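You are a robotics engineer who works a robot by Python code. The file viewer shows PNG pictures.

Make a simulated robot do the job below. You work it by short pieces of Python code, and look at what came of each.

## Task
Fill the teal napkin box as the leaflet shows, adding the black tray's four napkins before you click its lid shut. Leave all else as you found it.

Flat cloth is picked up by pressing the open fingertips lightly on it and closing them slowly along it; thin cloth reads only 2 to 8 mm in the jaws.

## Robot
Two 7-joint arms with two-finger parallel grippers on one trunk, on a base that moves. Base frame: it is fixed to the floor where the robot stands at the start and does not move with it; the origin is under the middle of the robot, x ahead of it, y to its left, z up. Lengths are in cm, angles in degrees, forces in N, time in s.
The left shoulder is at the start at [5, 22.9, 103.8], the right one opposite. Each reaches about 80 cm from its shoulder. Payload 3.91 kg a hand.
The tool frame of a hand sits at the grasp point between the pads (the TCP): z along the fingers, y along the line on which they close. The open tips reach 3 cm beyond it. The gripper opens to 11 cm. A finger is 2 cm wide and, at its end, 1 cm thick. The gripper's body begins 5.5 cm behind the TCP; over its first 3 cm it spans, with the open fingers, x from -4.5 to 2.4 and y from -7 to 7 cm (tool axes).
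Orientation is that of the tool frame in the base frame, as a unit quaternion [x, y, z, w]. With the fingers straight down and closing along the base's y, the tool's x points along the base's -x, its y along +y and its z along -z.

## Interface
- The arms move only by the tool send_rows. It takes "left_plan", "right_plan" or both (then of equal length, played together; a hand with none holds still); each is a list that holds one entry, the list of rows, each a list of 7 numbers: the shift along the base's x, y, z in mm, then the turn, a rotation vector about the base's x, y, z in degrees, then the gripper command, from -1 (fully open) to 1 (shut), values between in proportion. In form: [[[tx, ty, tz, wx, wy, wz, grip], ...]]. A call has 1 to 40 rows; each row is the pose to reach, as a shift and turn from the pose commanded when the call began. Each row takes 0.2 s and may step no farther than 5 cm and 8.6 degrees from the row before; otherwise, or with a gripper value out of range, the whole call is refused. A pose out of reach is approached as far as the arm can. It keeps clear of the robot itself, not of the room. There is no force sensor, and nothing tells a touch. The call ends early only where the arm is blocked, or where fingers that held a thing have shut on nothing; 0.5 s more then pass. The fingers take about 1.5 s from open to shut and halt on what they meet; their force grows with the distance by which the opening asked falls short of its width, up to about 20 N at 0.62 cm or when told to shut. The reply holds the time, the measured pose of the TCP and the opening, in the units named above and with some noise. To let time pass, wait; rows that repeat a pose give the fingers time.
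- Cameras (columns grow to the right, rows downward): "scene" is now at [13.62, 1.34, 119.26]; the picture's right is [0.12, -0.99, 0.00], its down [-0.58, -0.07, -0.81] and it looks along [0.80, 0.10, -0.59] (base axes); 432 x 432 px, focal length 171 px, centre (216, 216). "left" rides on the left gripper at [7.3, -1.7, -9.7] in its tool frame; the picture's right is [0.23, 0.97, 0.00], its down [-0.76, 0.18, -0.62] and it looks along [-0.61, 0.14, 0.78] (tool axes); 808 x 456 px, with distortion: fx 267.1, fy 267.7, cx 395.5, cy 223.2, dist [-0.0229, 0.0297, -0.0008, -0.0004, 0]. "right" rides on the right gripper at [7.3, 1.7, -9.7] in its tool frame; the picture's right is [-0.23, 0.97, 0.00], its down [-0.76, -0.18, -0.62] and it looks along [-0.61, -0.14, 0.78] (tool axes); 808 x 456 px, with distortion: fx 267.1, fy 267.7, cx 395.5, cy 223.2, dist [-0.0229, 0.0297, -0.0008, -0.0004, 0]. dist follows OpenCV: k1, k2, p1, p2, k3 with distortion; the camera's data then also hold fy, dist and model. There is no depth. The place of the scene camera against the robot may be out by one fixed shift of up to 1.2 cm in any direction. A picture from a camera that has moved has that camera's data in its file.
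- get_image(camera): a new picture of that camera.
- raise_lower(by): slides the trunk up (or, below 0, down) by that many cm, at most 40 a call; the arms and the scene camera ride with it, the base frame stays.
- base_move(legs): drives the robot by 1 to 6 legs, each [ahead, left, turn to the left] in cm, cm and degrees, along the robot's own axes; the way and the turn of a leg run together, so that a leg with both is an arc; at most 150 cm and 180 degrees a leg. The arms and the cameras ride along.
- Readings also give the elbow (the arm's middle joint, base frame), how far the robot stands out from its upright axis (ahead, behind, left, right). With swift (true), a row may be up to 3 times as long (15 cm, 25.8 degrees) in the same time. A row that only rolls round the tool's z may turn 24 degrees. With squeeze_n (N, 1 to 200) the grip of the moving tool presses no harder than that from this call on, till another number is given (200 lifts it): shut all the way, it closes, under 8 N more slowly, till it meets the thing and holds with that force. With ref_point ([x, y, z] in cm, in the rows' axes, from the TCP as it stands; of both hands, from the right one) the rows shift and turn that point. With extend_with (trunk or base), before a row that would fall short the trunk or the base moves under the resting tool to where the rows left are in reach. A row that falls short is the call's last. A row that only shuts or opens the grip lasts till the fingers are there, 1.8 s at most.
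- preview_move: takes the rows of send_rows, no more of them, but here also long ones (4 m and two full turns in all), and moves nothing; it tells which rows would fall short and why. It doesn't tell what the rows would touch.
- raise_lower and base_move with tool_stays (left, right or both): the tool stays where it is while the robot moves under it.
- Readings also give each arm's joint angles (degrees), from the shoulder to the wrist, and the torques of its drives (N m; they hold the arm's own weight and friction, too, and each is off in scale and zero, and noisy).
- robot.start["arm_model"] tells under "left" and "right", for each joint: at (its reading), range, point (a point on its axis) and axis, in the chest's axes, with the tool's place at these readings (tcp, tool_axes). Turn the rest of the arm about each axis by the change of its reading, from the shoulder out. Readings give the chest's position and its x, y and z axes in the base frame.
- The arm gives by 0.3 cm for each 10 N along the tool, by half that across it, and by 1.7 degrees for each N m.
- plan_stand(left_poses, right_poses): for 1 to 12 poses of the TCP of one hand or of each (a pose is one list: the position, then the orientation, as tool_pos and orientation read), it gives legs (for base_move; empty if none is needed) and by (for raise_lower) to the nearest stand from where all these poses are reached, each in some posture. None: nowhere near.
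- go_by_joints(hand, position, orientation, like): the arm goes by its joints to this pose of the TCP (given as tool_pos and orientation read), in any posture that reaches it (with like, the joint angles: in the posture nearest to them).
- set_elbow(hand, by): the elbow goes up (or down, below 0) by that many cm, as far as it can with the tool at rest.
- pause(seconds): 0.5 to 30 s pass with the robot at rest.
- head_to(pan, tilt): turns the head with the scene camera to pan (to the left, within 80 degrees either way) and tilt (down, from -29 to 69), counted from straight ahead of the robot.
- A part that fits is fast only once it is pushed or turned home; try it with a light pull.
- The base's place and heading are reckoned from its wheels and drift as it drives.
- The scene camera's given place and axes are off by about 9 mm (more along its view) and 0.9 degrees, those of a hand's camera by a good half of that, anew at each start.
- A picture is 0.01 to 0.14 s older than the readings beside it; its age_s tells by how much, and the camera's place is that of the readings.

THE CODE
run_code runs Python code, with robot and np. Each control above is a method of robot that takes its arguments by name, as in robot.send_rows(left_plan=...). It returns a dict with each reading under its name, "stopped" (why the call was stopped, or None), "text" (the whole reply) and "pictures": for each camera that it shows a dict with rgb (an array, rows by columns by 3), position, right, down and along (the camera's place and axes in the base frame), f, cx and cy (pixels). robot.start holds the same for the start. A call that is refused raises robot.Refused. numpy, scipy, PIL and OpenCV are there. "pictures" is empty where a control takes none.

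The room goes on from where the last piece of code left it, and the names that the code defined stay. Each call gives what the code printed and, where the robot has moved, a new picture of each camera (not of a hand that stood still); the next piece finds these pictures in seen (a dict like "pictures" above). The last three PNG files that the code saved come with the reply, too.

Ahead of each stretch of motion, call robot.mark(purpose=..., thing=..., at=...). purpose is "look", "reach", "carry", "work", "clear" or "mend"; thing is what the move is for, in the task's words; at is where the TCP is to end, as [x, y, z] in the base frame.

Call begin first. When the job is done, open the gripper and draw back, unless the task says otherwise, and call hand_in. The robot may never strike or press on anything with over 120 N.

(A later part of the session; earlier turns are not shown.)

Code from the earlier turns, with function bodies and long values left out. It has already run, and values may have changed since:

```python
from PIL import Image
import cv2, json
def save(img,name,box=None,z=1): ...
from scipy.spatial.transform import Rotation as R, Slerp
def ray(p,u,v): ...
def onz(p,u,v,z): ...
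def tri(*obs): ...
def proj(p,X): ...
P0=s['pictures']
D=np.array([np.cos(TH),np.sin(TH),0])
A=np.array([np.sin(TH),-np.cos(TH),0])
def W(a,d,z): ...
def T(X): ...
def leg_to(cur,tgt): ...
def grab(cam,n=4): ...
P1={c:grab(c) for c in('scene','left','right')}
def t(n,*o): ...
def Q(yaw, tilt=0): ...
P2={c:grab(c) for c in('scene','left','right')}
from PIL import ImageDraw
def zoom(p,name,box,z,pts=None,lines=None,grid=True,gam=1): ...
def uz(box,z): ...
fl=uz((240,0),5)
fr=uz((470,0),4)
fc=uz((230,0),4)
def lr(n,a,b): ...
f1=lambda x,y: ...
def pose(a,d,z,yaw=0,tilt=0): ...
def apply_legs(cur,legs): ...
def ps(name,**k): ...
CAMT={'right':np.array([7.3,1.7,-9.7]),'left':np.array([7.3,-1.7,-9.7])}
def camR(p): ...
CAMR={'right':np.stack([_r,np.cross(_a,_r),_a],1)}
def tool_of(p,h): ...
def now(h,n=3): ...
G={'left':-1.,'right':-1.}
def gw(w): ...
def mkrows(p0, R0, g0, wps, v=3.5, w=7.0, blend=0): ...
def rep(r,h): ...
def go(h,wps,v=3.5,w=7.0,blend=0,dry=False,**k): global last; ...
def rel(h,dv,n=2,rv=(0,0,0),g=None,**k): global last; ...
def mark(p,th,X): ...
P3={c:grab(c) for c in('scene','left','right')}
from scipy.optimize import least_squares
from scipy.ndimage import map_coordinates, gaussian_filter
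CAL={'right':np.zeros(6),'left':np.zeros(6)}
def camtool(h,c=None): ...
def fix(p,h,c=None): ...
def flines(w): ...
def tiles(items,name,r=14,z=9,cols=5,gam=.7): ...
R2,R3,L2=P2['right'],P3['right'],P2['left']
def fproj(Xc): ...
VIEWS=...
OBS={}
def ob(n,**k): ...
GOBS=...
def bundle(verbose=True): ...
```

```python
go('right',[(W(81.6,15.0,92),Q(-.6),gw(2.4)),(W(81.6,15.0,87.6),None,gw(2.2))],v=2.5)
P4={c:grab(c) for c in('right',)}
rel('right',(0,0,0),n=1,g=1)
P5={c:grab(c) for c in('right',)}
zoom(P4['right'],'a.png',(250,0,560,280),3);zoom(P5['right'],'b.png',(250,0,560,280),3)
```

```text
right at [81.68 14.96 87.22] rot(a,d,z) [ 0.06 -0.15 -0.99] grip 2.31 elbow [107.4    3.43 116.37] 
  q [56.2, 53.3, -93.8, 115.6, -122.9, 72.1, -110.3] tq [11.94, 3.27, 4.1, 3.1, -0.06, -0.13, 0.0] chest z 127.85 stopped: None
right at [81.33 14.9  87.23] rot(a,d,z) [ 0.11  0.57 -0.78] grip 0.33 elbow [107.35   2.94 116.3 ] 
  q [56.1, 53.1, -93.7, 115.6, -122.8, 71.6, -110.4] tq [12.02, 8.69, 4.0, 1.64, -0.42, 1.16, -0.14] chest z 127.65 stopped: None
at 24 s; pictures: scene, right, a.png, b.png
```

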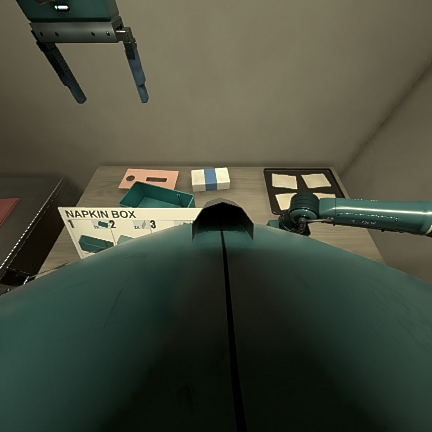

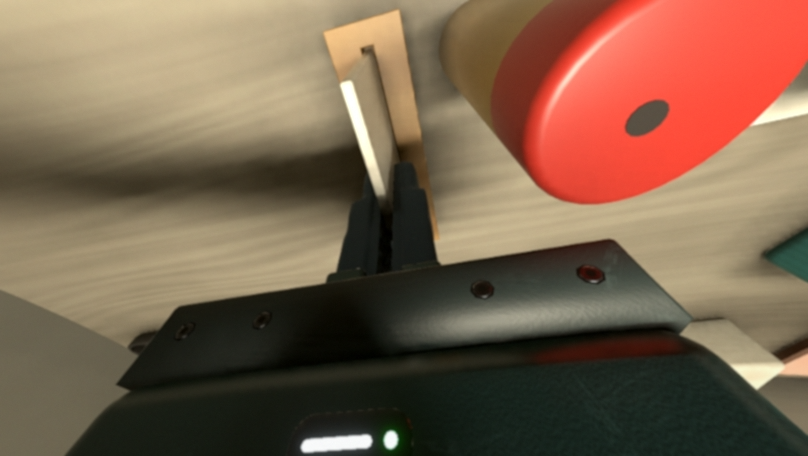

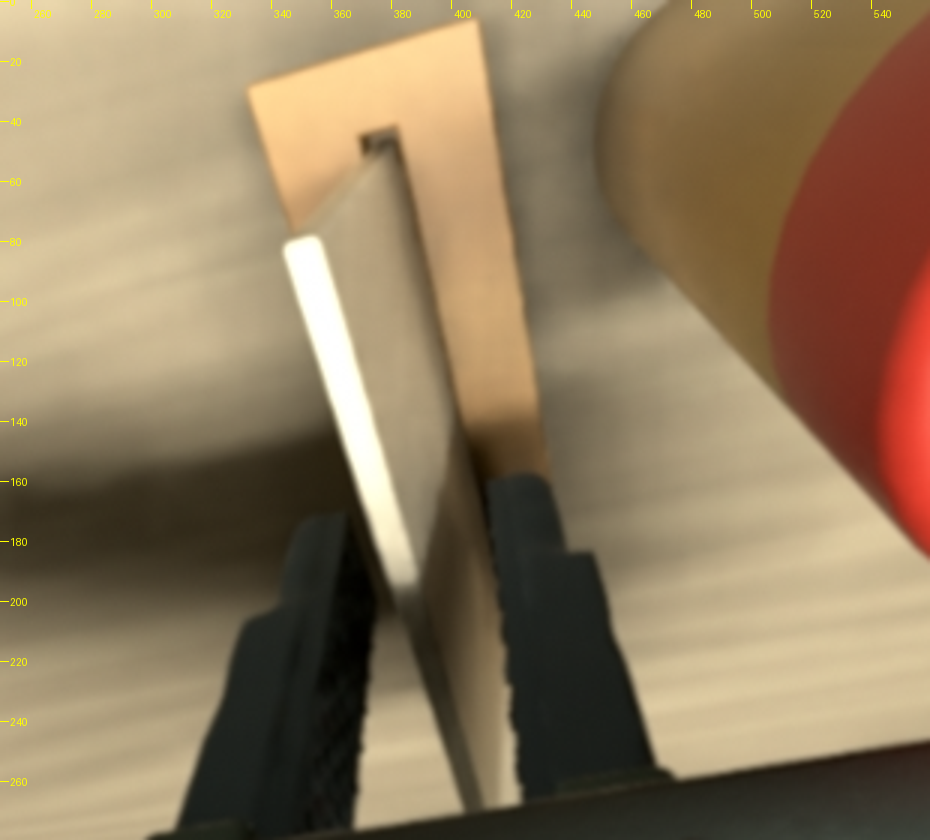

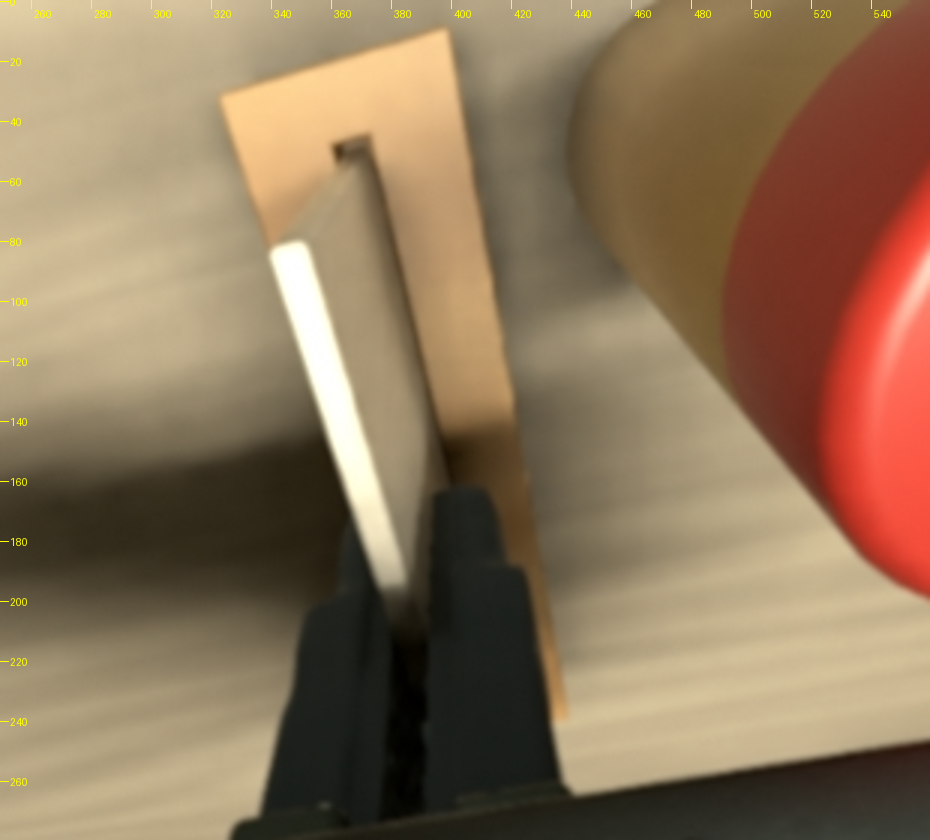

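```python
CMD={'right':[W(81.63,14.98,87.38),Q(-.8),3]}
def upd(h,r,free=True):
    p,Rm,n=CMD[h]; pm=np.array(r[h+'_tool_pos']); Rq=R.from_quat(r[h+'_orientation'])
    if r['stopped']: CMD[h]=[pm,Rq,1]; return
    e=pm-p; er=(Rq*Rm.inv()).as_rotvec(degrees=True); print('  meas-cmd',np.array([e@A,e@D,e[2]]),np.array([er@A,er@D,er[2]]))
    if free:
        k=1/(n+1); CMD[h]=[p+k*e,R.from_rotvec(er*k,degrees=True)*Rm,min(n+1,6)]
def sync(h,r): CMD[h]=[np.array(r[h+'_tool_pos']),R.from_quat(r[h+'_orientation']),1]
def send(h,rows,free=True,**k):
    global last
    last=robot.send_rows(**{h+'_plan':[rows]},**k); G[h]=rows[-1][6]; rep(last,h)
    CMD[h][0]=CMD[h][0]+np.array(rows[-1][:3])/10; CMD[h][1]=R.from_rotvec(rows[-1][3:6],degrees=True)*CMD[h][1]
    upd(h,last,free)
    tail=last['text'].split('head pan, tilt')[-1].split('\n',1)
    if len(tail)>1: print('  NOTE',tail[1])
    return last
def go(h,wps,v=3.5,w=7.0,blend=0,dry=False,free=True,**k):
    rows=mkrows(CMD[h][0],CMD[h][1],G[h],wps,v,w,blend)
    if dry: print(len(rows),robot.preview_move(**{h+'_plan':[rows]})['text']); return
    return send(h,rows,free,**k)
def rel(h,dv,n=2,rv=(0,0,0),g=None,free=False,**k):
    g0=G[h]; g=g0 if g is None else g
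    return send(h,[[float(x) for x in np.r_[np.array(dv)*10*(i+1)/n,np.array(rv)*(i+1)/n,g0+(g-g0)*(i+1)/n]] for i in range(n)],free,**k)
mark('carry','divider',W(81.4,20,100))
go('right',[(W(81.35,15,87.9),Q(-.7)),(W(81.35,15,95),),(W(81.4,20,100),)],v=2,blend=.5)
P6={c:grab(c) for c in('scene','left','right')}
zoom(P6['right'],'a.png',(250,0,560,280),4)
```

```text
right at [ 81.07  19.85 100.15] rot(a,d,z) [-0.04 -0.11 -0.88] grip 0.35 elbow [107.32   5.58 121.19] 
  q [70.2, 53.3, -83.7, 118.2, -105.1, 87.0, -114.1] tq [14.65, 2.02, 5.02, 1.96, -0.11, -0.05, -0.01] chest z 127.75 stopped: None
  meas-cmd [-0.33 -0.15  0.15] [-0.04 -0.11 -0.18]
at 26 s; pictures: scene, right, a.png
```

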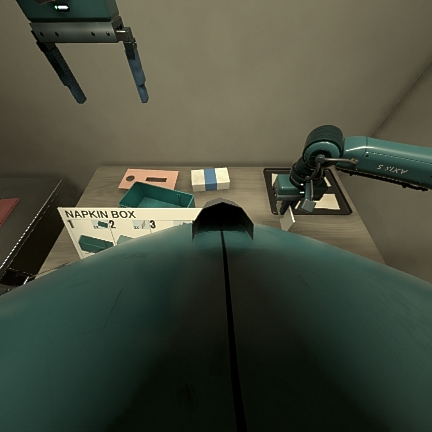

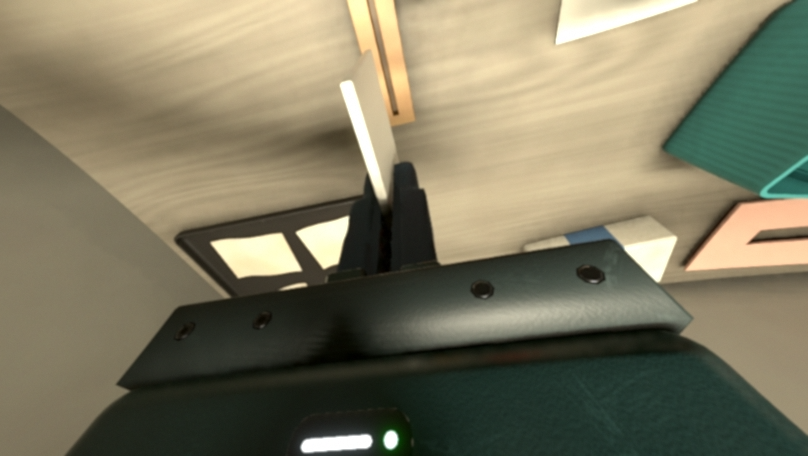

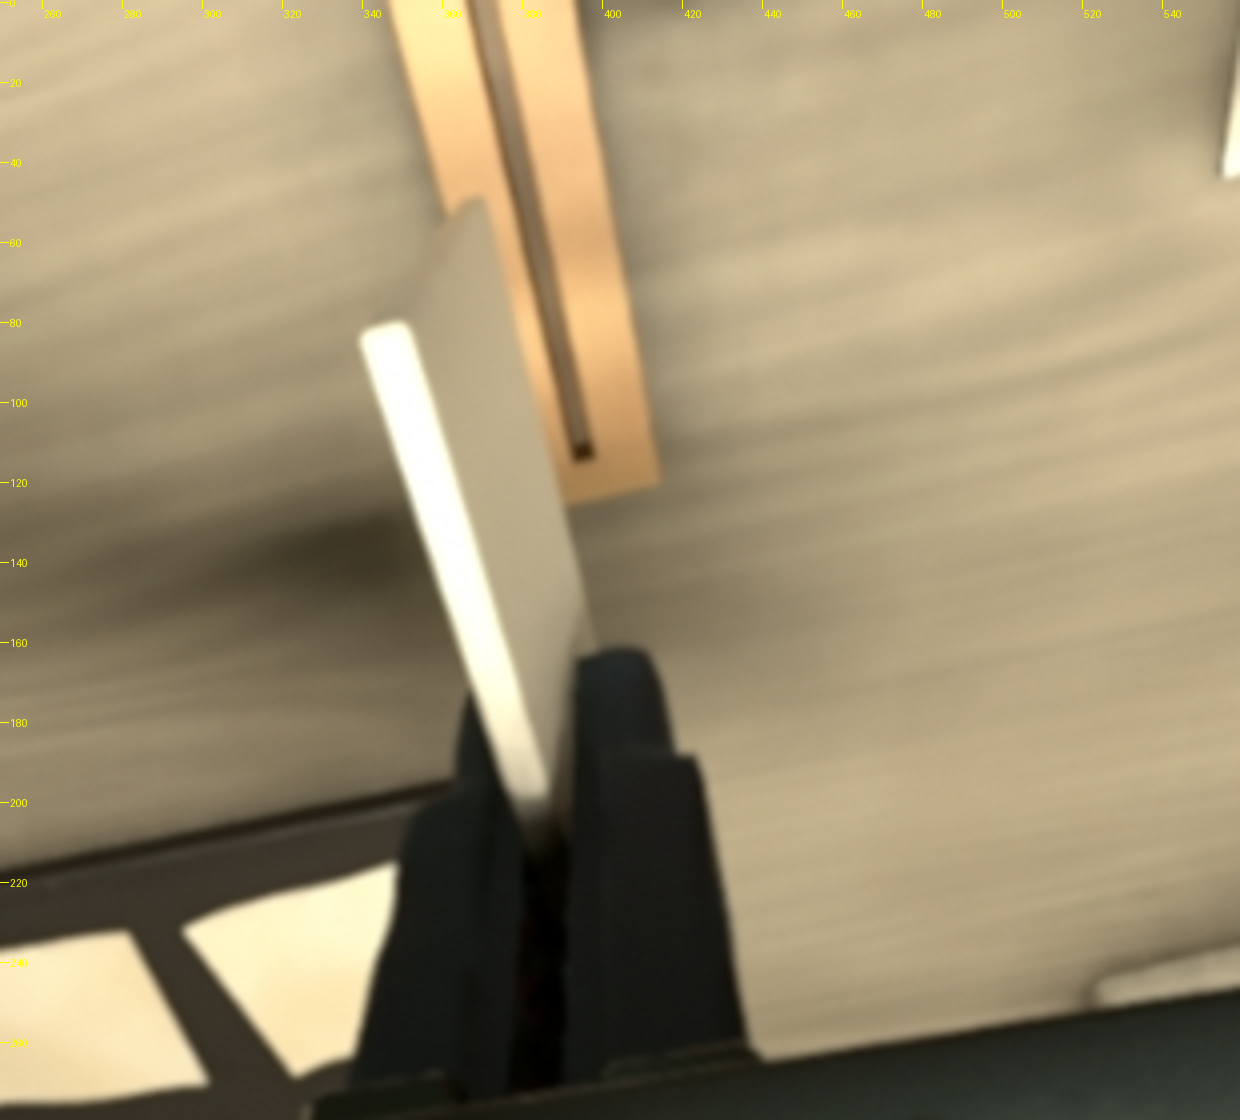

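```python
base=last['robot x, y, heading']; print(base)
mark('carry','divider',W(44.8,29,97))
g1=W(64,-26.5,0);g2=W(68,-24,0)
t1=[g1[0],g1[1],43.7+15];t2=[g2[0],g2[1],43.7+60]
r=robot.base_move(legs=[leg_to(base,t1),leg_to(t1,t2)],tool_stays='right'); print(r['text']); rep(r,'right'); sync('right',r)
base=r['robot x, y, heading']; print(T([base[0],base[1],0]),base[2]-43.7)
```

```text
[73.94, -50.34, 44.2]
time: 33.6
left_tool_pos: [64.74, -8.75, 126.75]
left_orientation: [-0.617, 0.787, 0.001, 0.0]
left_grip_width: 11.01
left_joint angles: [99.3, 37.8, -70.3, 90.0, 98.2, -115.3, 55.3]
left_joint torques: [13.06, -1.07, 5.01, -0.63, -0.07, -0.14, -0.18]
left_elbow: [40.38, -20.34, 132.88]
right_tool_pos: [115.92, -38.72, 100.0]
right_orientation: [-0.367, 0.93, 0.002, 0.0]
right_grip_width: 0.35
right_joint angles: [62.3, 91.0, -81.6, 127.6, -101.7, 74.3, -108.5]
right_joint torques: [6.85, 6.15, 4.46, 1.63, 0.01, -0.06, -0.05]
right_elbow: [126.12, -65.52, 127.45]
trunk travel left (down, up): [-49.8, 0.5]
robot x, y, heading: [72.11, -58.99, 76.4]
stands out: [51.9, 29.5, 47.5, 60.1]
chest position: [72.25, -59.19, 127.84]
chest axes: [[0.2374, 0.9714, 0.0], [-0.9714, 0.2374, 0.0], [0.0, 0.0, 1.0]]
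head pan, tilt: [0.0, 57.9]
stopped in leg 2: the robot was blocked (the scanner: something stands in the base's way); the commanded pose is now the measured one
right at [ 81.34  19.67 100.  ] rot(a,d,z) [ 0.09  0.21 -0.63] grip 0.35 elbow [107.77   8.53 127.45] 
  q [62.3, 91.0, -81.6, 127.6, -101.7, 74.3, -108.5] tq [6.85, 6.15, 4.46, 1.63, 0.01, -0.06, -0.05] chest z 127.84 stopped: stopped in leg 2: the robot was blocked (the scanner: something stands in the base's way); the commanded pose is now the measured one
[ 65.73 -26.01   0.  ] 32.7
at 34 s; pictures: scene, right, left
```

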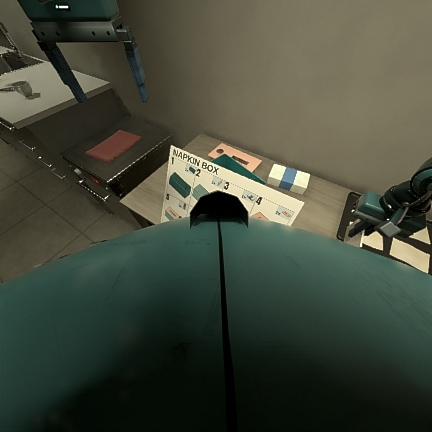

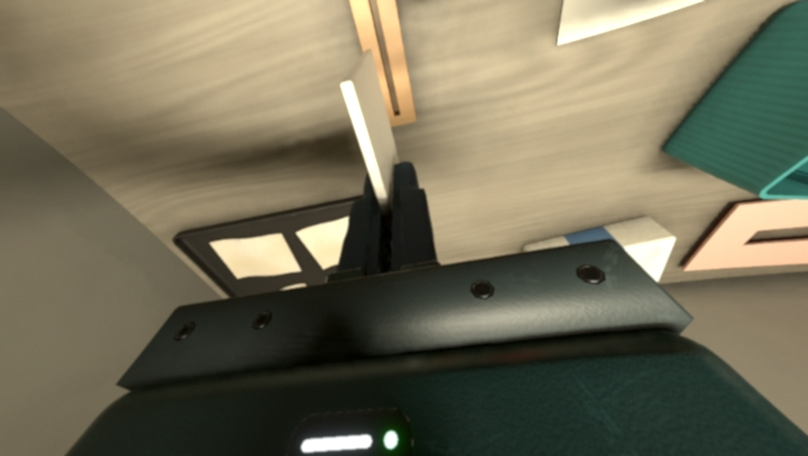

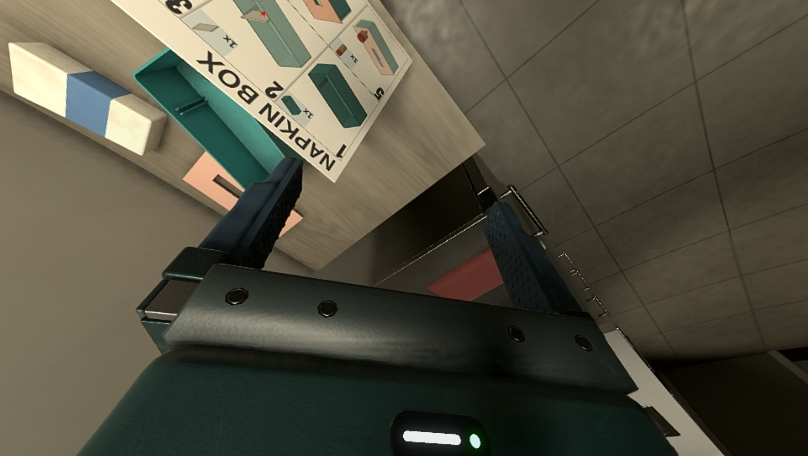

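```python
P7={c:grab(c) for c in('left','right')}
wp=[(W(73,30.5,100),Q(-6)),(W(52,30.5,99.5),Q(-18)),(W(44.8,29.1,99),Q(-18))]
go('right',wp,blend=1,dry=True)
go('right',wp+[(W(44.8,29.1,87.5),)],blend=1,dry=True)
mark('carry','divider',W(44.8,29.1,87.8))
go('right',wp,blend=1)
def leafgap(r,h='right'):
    el=T(r[h+'_elbow']); wr=T(np.array(r[h+'_tool_pos'])+R.from_quat(r[h+'_orientation']).apply([0,0,-19]))
    ax=np.array(r['chest axes']); sh=T(np.array(r['chest position'])+5*ax[0]+(22.9 if h=='left' else -22.9)*ax[1])
    E=np.linspace([23.3,15.6,106.2],[65.2,15.2,106.2],50)
    f=lambda a,b: np.linalg.norm(np.linspace(a,b,40)[:,None]-E,axis=2).min()
    print('shoulder',sh,'reach',np.linalg.norm(wr-sh).round(1),'axis gaps upper/fore',f(sh,el).round(1),f(el,wr).round(1))
leafgap(last)
P8={c:grab(c) for c in('left','right')}
zoom(P8['right'],'a.png',(230,0,560,280),4);zoom(P8['left'],'b.png',(60,0,330,230),5,gam=.7)
```

```text
14 every row is in reach
17 every row is in reach
right at [44.74 29.16 99.16] rot(a,d,z) [  0.11  -0.04 -17.93] grip 0.35 elbow [ 72.54  18.56 120.44] 
  q [74.9, 17.0, -80.5, 59.0, -105.0, 86.9, -88.2] tq [23.34, 0.67, 4.7, 2.26, -0.12, -0.17, -0.02] chest z 127.81 stopped: None
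  meas-cmd [-0.06  0.06  0.16] [ 0.1  -0.06  0.07]
shoulder [ 82.58  -9.5  127.81] reach 54.9 axis gaps upper/fore 16.4 14.9
at 37 s; pictures: scene, right, a.png, b.png
```

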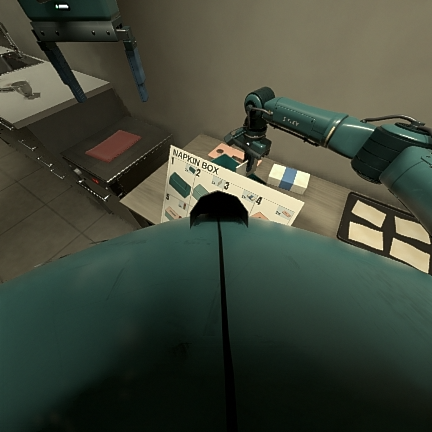

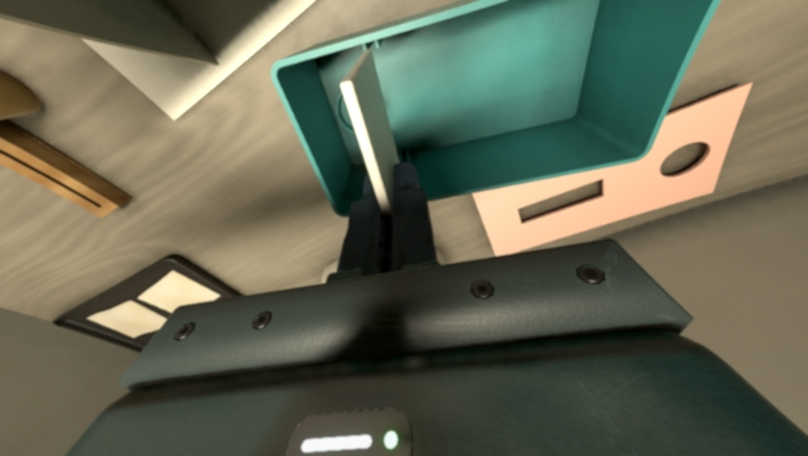

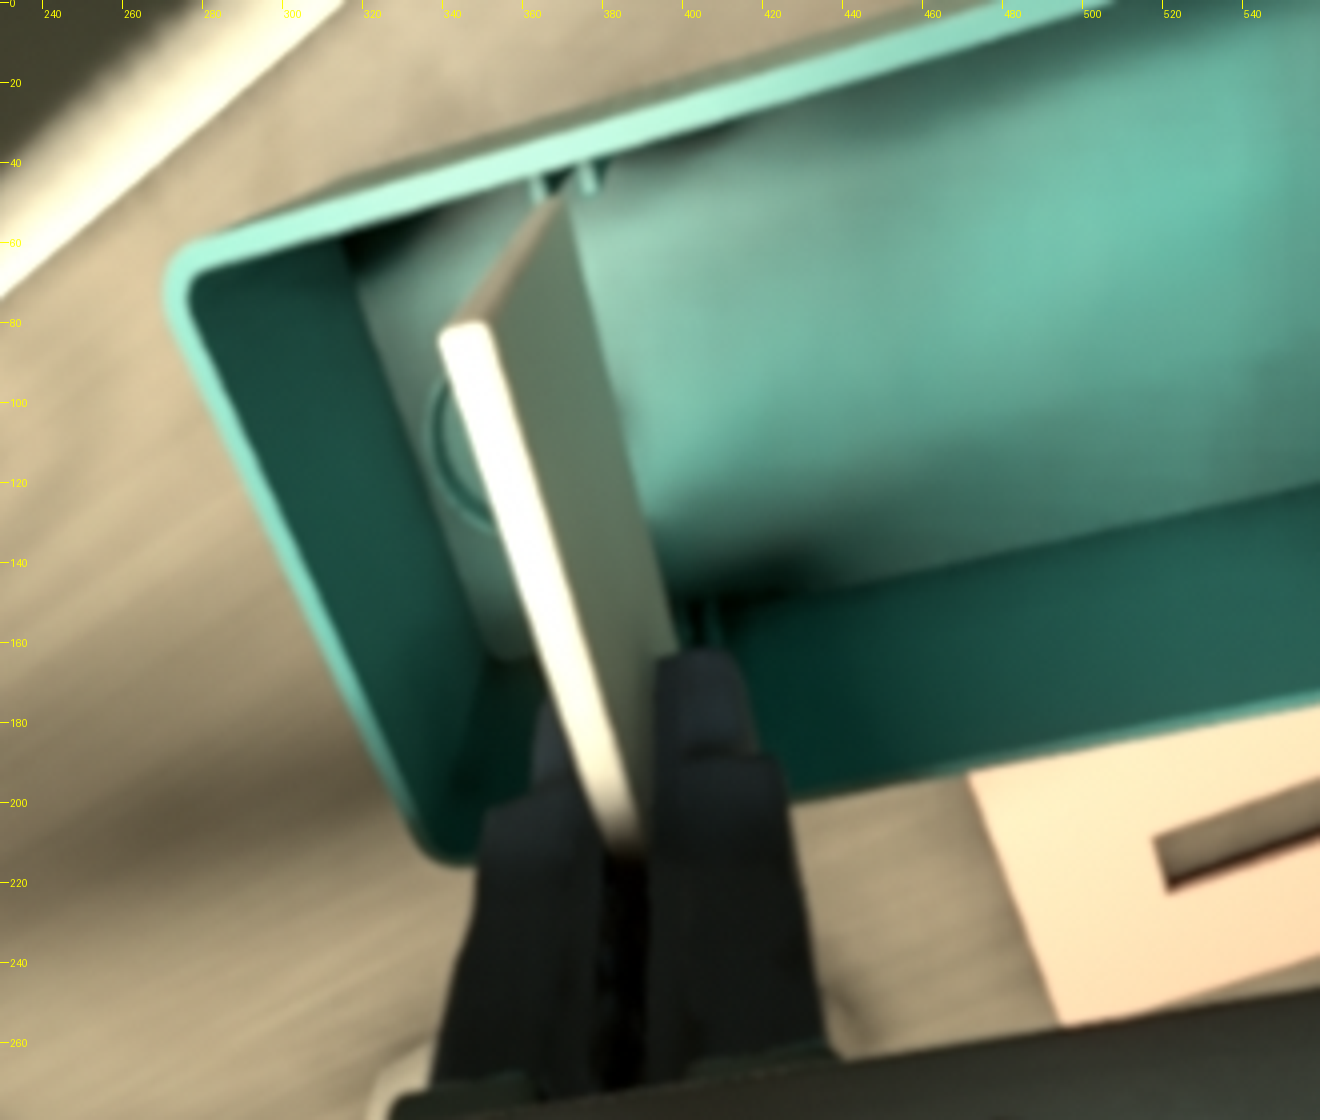

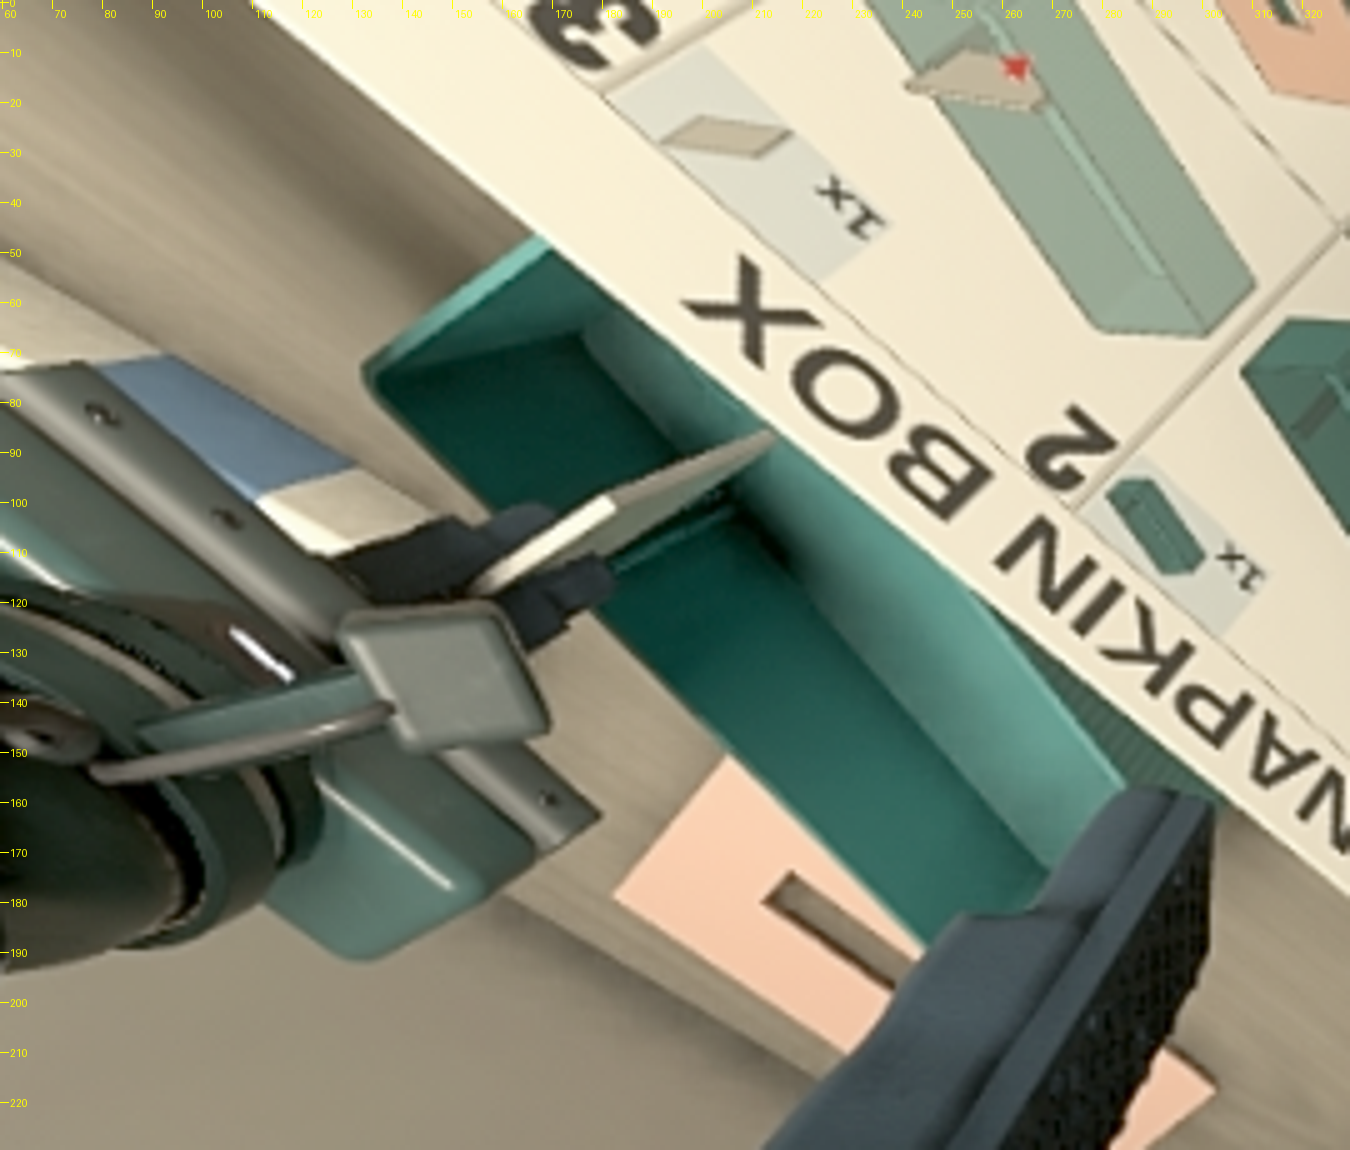

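```python
R8,L8,L7,R6,R4=P8['right'],P8['left'],P7['left'],P6['right'],P4['right']
tiles([(R8,471,192.5),(R8,753,82),(R8,714,193),(R8,517.3,208.5),(R8,603,180),(R8,603,195),(R8,521,223),(R8,174,121),(R8,216,65),(R8,363.7,46),(R8,376.5,43.5),(R8,172,269),(R8,137,298),(R8,131,300),(R8,86,319),(R8,101,218),(R8,120,207),(R6,414,120),(R6,555,44),(R6,684,270),(R6,740,202),(R6,746,244),(R6,281.5,232),(R6,210,241),(R6,677,236)],'a.png')
tiles([(L7,204.7,150.7),(L7,182,178),(L7,303,217.5),(L7,218,173.5),(L7,212,179.5),(L7,9,42),(L7,14,92),(L7,42,42),(L7,152,121),(L7,141,156),(L7,167,114),(L7,334,182),(L7,412,61),(L7,179,110),(L7,181,114),(L2,333.7,140),(L2,334,180),(R6,657,283),(R6,649,215),(R3,353,12.8),(R4,332,28.5),(R3,384.5,21.5),(R4,382.5,41),(R2,407,92),(L2,337,132.5)],'b.png')
```

```text
at 37 s; pictures: a.png, b.png
```

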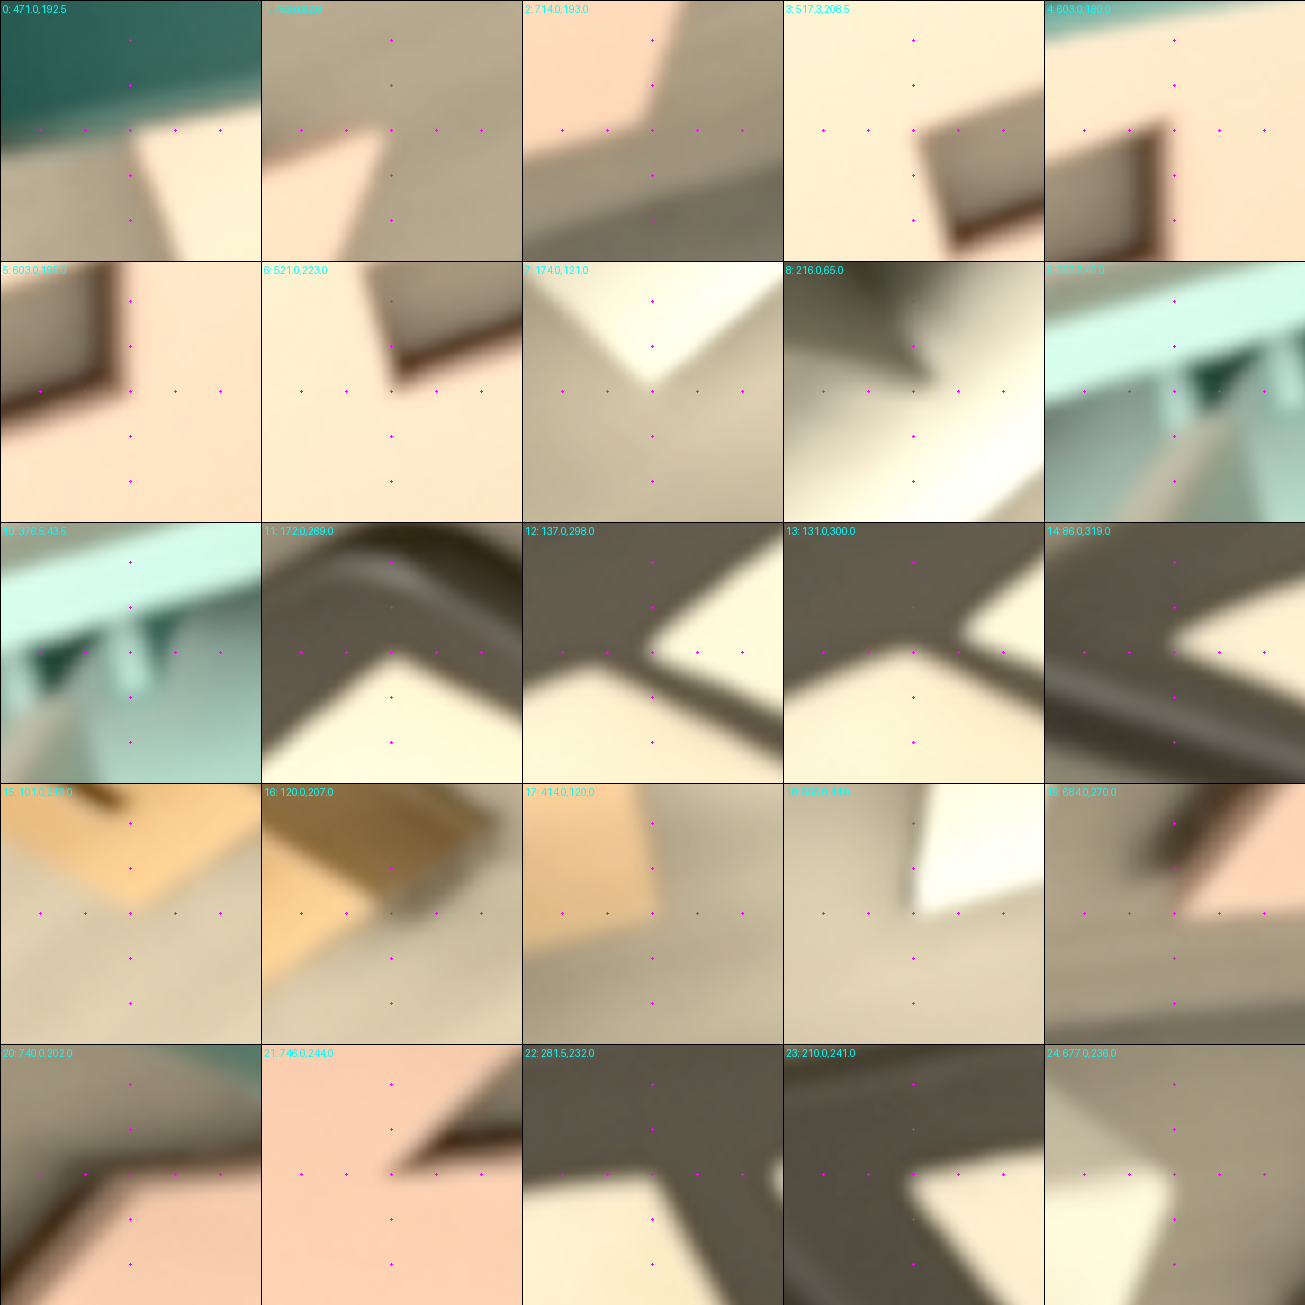

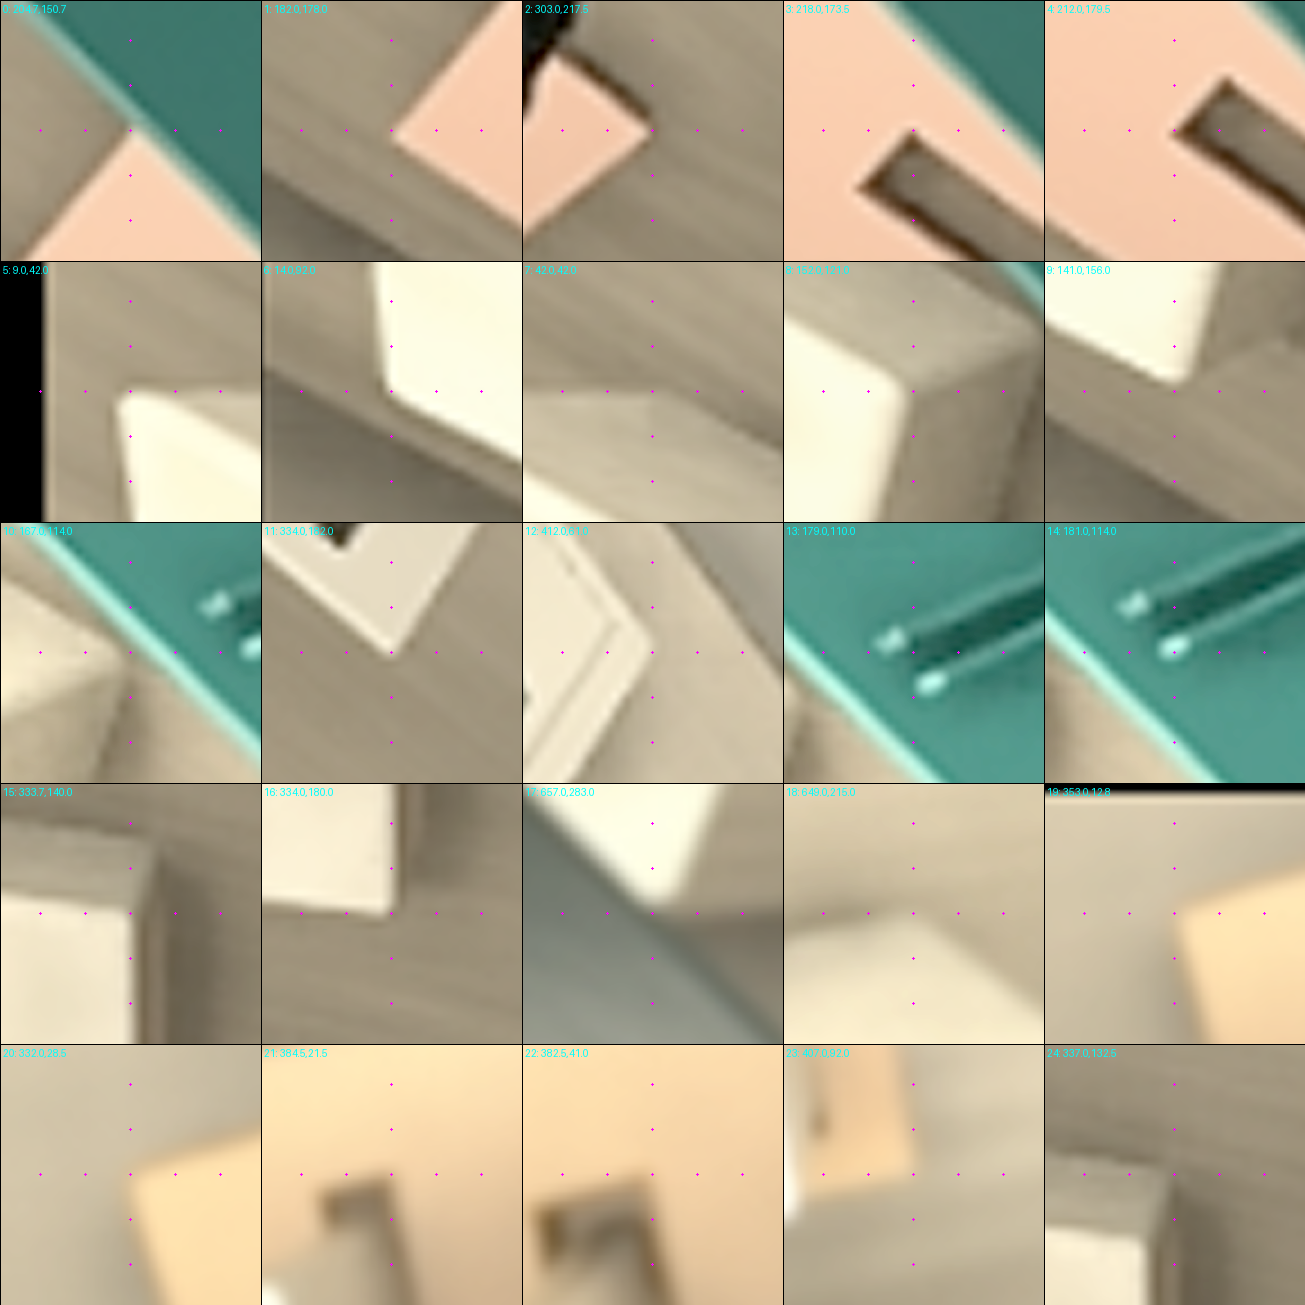

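```python
import inspect
VIEWS.update(R8=(R8,'right',2),L7=(L7,'left',2),R6=(R6,'right',0),R4=(R4,'right',0))
ob('lidNL',R8=(752.6,81.6));ob('lidFL',R8=(713,192.5),L7=(303,217.7));ob('slot1',R8=(517.4,208.4),L7=(217.8,173.5));ob('slot2',R8=(602.6,178.6));ob('slot3',R8=(602.5,195.8));ob('slot4',R8=(521.4,223.2),R6=(745.5,244),L7=(211.4,179.8))
ob('lidFR',L2=fl(618,958),R6=(683.8,270.8),L7=(182,178.8));ob('lidNR',R6=(739.5,202.3))
ob('lbase',R8=(174,121),R6=(555,44.3));ob('ribN1',R8=(364.2,46.6));ob('ribN2',R8=(376.3,44));ob('ribF1',L7=(176.6,108.7));ob('ribF2',L7=(180.9,113.4))
ob('napD',R8=(172.3,268.7));ob('napE',R8=(130.4,299),R6=(281.8,231.8));ob('napF',R8=(85,318),R6=(209,241.3));ob('hold',R8=(101.4,218.2));ob('hold2',R8=(118.7,206.7),R6=(415,120.3),R2=(407.2,92.2))
ob('holdN',R3=(353.3,12.4),R4=(331.7,28.3));ob('holdS',R3=(384.4,21.2),R4=(382.3,40.8));ob('divNear',R4=(349.8,78.3))
ob('packNR',L7=(7.5,42));ob('packFR',L7=(13.5,92.7));ob('packNL',L7=(151.3,120.3),L2=(334,139.7),R6=(677.3,235.8));ob('packFL',L7=(142.3,155.8),L2=(334.2,180.3),R6=(658,283.5));ob('packNLb',L7=(167,114.6),L2=(336.8,132.4),R6=(648.5,214.8));ob('packNRb',L7=(43,42),L2=fl(92,610),R2=(482,185.7))
ob('leafTL',L7=(334,182.6));ob('leafBL',L7=(412.3,60.5))
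PT,ST=bundle()
```

```text
left fn 5.5 [0.97 0.04]
right fn -1.75 [ 1.04 -0.24]
right ff -1.75 [1.25 0.52]
right fn 1.75 [-1.03  0.16]
R2 packNR [0.17 1.3 ]
L7 lidFL [-28.39  22.47]
L7 slot4 [1.04 0.15]
R6 packFL [ 0.18 -1.72]
cal {'left': array([ 0.75, -0.47, -0.24,  0.04, -0.06, -0.23]), 'right': array([-0.32,  0.09,  0.06,  0.07, -0.04,  0.06])} 
sd [0.03 0.03 0.04 0.06 0.1  0.08 0.03 0.02 0.04 0.06 0.11 0.07] 
g [ 2.27 -6.25  4.53  2.49  2.21  5.44 -7.24  0.94] 
stands [[ 0.    0.    0.  ]
 [-0.15 -0.03  0.09]
 [-0.05 -0.12  0.04]]
L2 [-0.02 -0.03  0.02 -0.04 -0.01  0.01]
R2 [ 0.01  0.01 -0.01 -0.   -0.01 -0.07]
R3 [ 0.02  0.05 -0.04  0.02  0.02 -0.03]
L1 [ 0.01  0.    0.01  0.02 -0.   -0.  ]
R1 [-0.01 -0.   -0.   -0.01  0.01  0.01]
R8 [ 0.    0.01 -0.03 -0.04 -0.01  0.03]
L7 [-0.   -0.01  0.    0.02  0.01 -0.03]
R6 [-0.04 -0.    0.04 -0.    0.01  0.04]
R4 [ 0.02 -0.02  0.    0.   -0.    0.01]
lidNR [41.9  42.78 80.75]
lidNL [16.94 44.51 81.38]
lidFL [17.86 57.21 81.3 ]
slot1 [37.81 48.07 81.14]
slot2 [28.13 48.85 81.13]
slot3 [28.39 51.4  81.22]
slot4 [38.03 50.78 81.08]
ribF1 [46.94 34.16 88.48]
ribF2 [46.2  34.41 88.45]
ribN1 [43.49 23.78 88.32]
ribN2 [42.76 24.04 88.37]
packNR [67.14 44.68 84.7 ]
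packFR [66.2  53.7  84.73]
napA [88.26 53.67 80.81]
napB [86.89 45.83 80.64]
napC [87.13 40.52 80.85]
divFar [81.66 20.79 88.21]
hold [83.05 21.9  82.  ]
lbase [65.55 19.06 80.15]
strut [57.14 18.12 80.04]
divNear [81.5   9.26 88.11]
tube [75.59 10.54 92.15]
napD [87.99 32.48 80.27]
napE [101.37  33.39  80.36]
napF [112.56  32.24  80.71]
leafBR [64.88 -0.14 80.75]
leafBL [23.23  0.61 80.8 ]
leafTL [ 23.37  15.75 106.23]
lidFR [43.06 55.54 81.06]
hold2 [79.41 22.02 82.04]
holdN [82.85  8.   81.66]
holdS [80.73  9.03 81.42]
packNL [50.74 42.86 84.54]
packFL [49.79 52.28 84.53]
packNLb [50.76 43.02 80.09]
packNRb [67.03 44.56 80.46]
at 37 s; pictures: none, as the robot has not moved
```

```python
OBS['lidNL']['L7']=OBS['lidFL'].pop('L7'); OBS['packFL'].pop('R6')
PT,ST=bundle(False)
def edgepts(p,X1,X2,n=20,rng=3,sign=0,ch=None,minG=4):
    # sub-pixel edge points near the projected segment
    img=p['rgb'].astype(float); X=np.linspace(X1,X2,n); uv=proj(p,X); tg=proj(p,X+(np.array(X2)-X1)*1e-3)-uv
    tg/=np.linalg.norm(tg,axis=1)[:,None]; nr=np.stack([-tg[:,1],tg[:,0]],1); ss=np.arange(-rng-1,rng+1.01,.25); out=[]
    for q,t_,m in zip(uv,tg,nr):
        if not(3<q[0]<img.shape[1]-4 and 3<q[1]<img.shape[0]-4): continue
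        pr=np.mean([[map_coordinates(img[...,c],[q[1]+ss*m[1]+k*t_[1],q[0]+ss*m[0]+k*t_[0]],order=1,mode='nearest') for c in range(3)] for k in(-1.5,-.5,.5,1.5)],0)
        g=gaussian_filter(pr,(0,2.5),order=(0,1))*4
        g=np.linalg.norm(g,axis=0) if sign==0 else sign*(g.mean(0) if ch is None else np.array(ch)@g)
        i=4+np.argmax(g[4:-4])
        if g[i]<minG or i in(4,len(ss)-5): continue
        den=g[i-1]-2*g[i]+g[i+1]; out.append(q+m*(ss[i]+(.125*(g[i-1]-g[i+1])/den if den else 0)))
    return np.array(out).reshape(-1,2)
def rays(p,uv): return np.array([ray(p,*q)[1] for q in uv]).reshape(-1,3)
def lineres(p,ds,X1,X2):
    n=np.cross(X1-p['position'],X2-p['position']); return 267*ds@n/np.linalg.norm(n)
# box: a,d,yaw,L,W,t,rim,floor
def BP(b,x,y,z):
    c,s_=np.cos(np.radians(b[2])),np.sin(np.radians(b[2])); return W(b[0]+c*x-s_*y,b[1]+s_*x+c*y,z)
def rect(b,l,w,z): return [BP(b,sx*l/2,sy*w/2,z) for sx,sy in((1,1),(1,-1),(-1,-1),(-1,1),(1,1))]
def boxlines(b): return [rect(b,b[3],b[4],b[6]),rect(b,b[3]-2*b[5],b[4]-2*b[5],b[6]),rect(b,b[3]-2*b[5],b[4]-2*b[5],b[7])]
f8=uz((230,0),4); F8=fix(R8,'right'); FL2=fix(L2,'left'); FR2=fix(R2,'right'); FL7=fix(L7,'left')
for n,a,b_ in [('NR',(574,40),(686,160)),('FR',(408,460),(466,551)),('FL',(1018,828),(1115,586))]: print(n,T(tri((FL2,*fl(*a)),(FR2,*fr(*b_)))[0]))
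b0=np.array([39.2,30.8,-17.3,24.8,12.6,.4,89.7,80.4])
zoom(F8,'a.png',(250,0,750,240),3,lines=boxlines(b0));zoom(FL2,'b.png',(300,0,520,180),5,lines=boxlines(b0))
```

```text
right fn -1.75 [ 1.01 -0.25]
right ff -1.75 [1.21 0.5 ]
right fn 1.75 [-1.05  0.15]
R2 packNR [0.16 1.23]
cal {'left': array([ 0.73, -0.48, -0.24,  0.02, -0.  , -0.29]), 'right': array([-0.32,  0.08,  0.06,  0.06, -0.03,  0.05])} 
sd [0.03 0.03 0.04 0.06 0.1  0.08 0.03 0.02 0.04 0.06 0.11 0.07] 
g [ 2.27 -6.25  4.53  2.49  2.21  5.44 -7.24  0.94] 
stands [[ 0.    0.    0.  ]
 [-0.14  0.01  0.04]
 [-0.04 -0.12 -0.01]]
NR [49.06 21.26 89.64]
FR [52.77 33.04 89.76]
FL [29.23 40.37 90.05]
at 37 s; pictures: a.png, b.png
```

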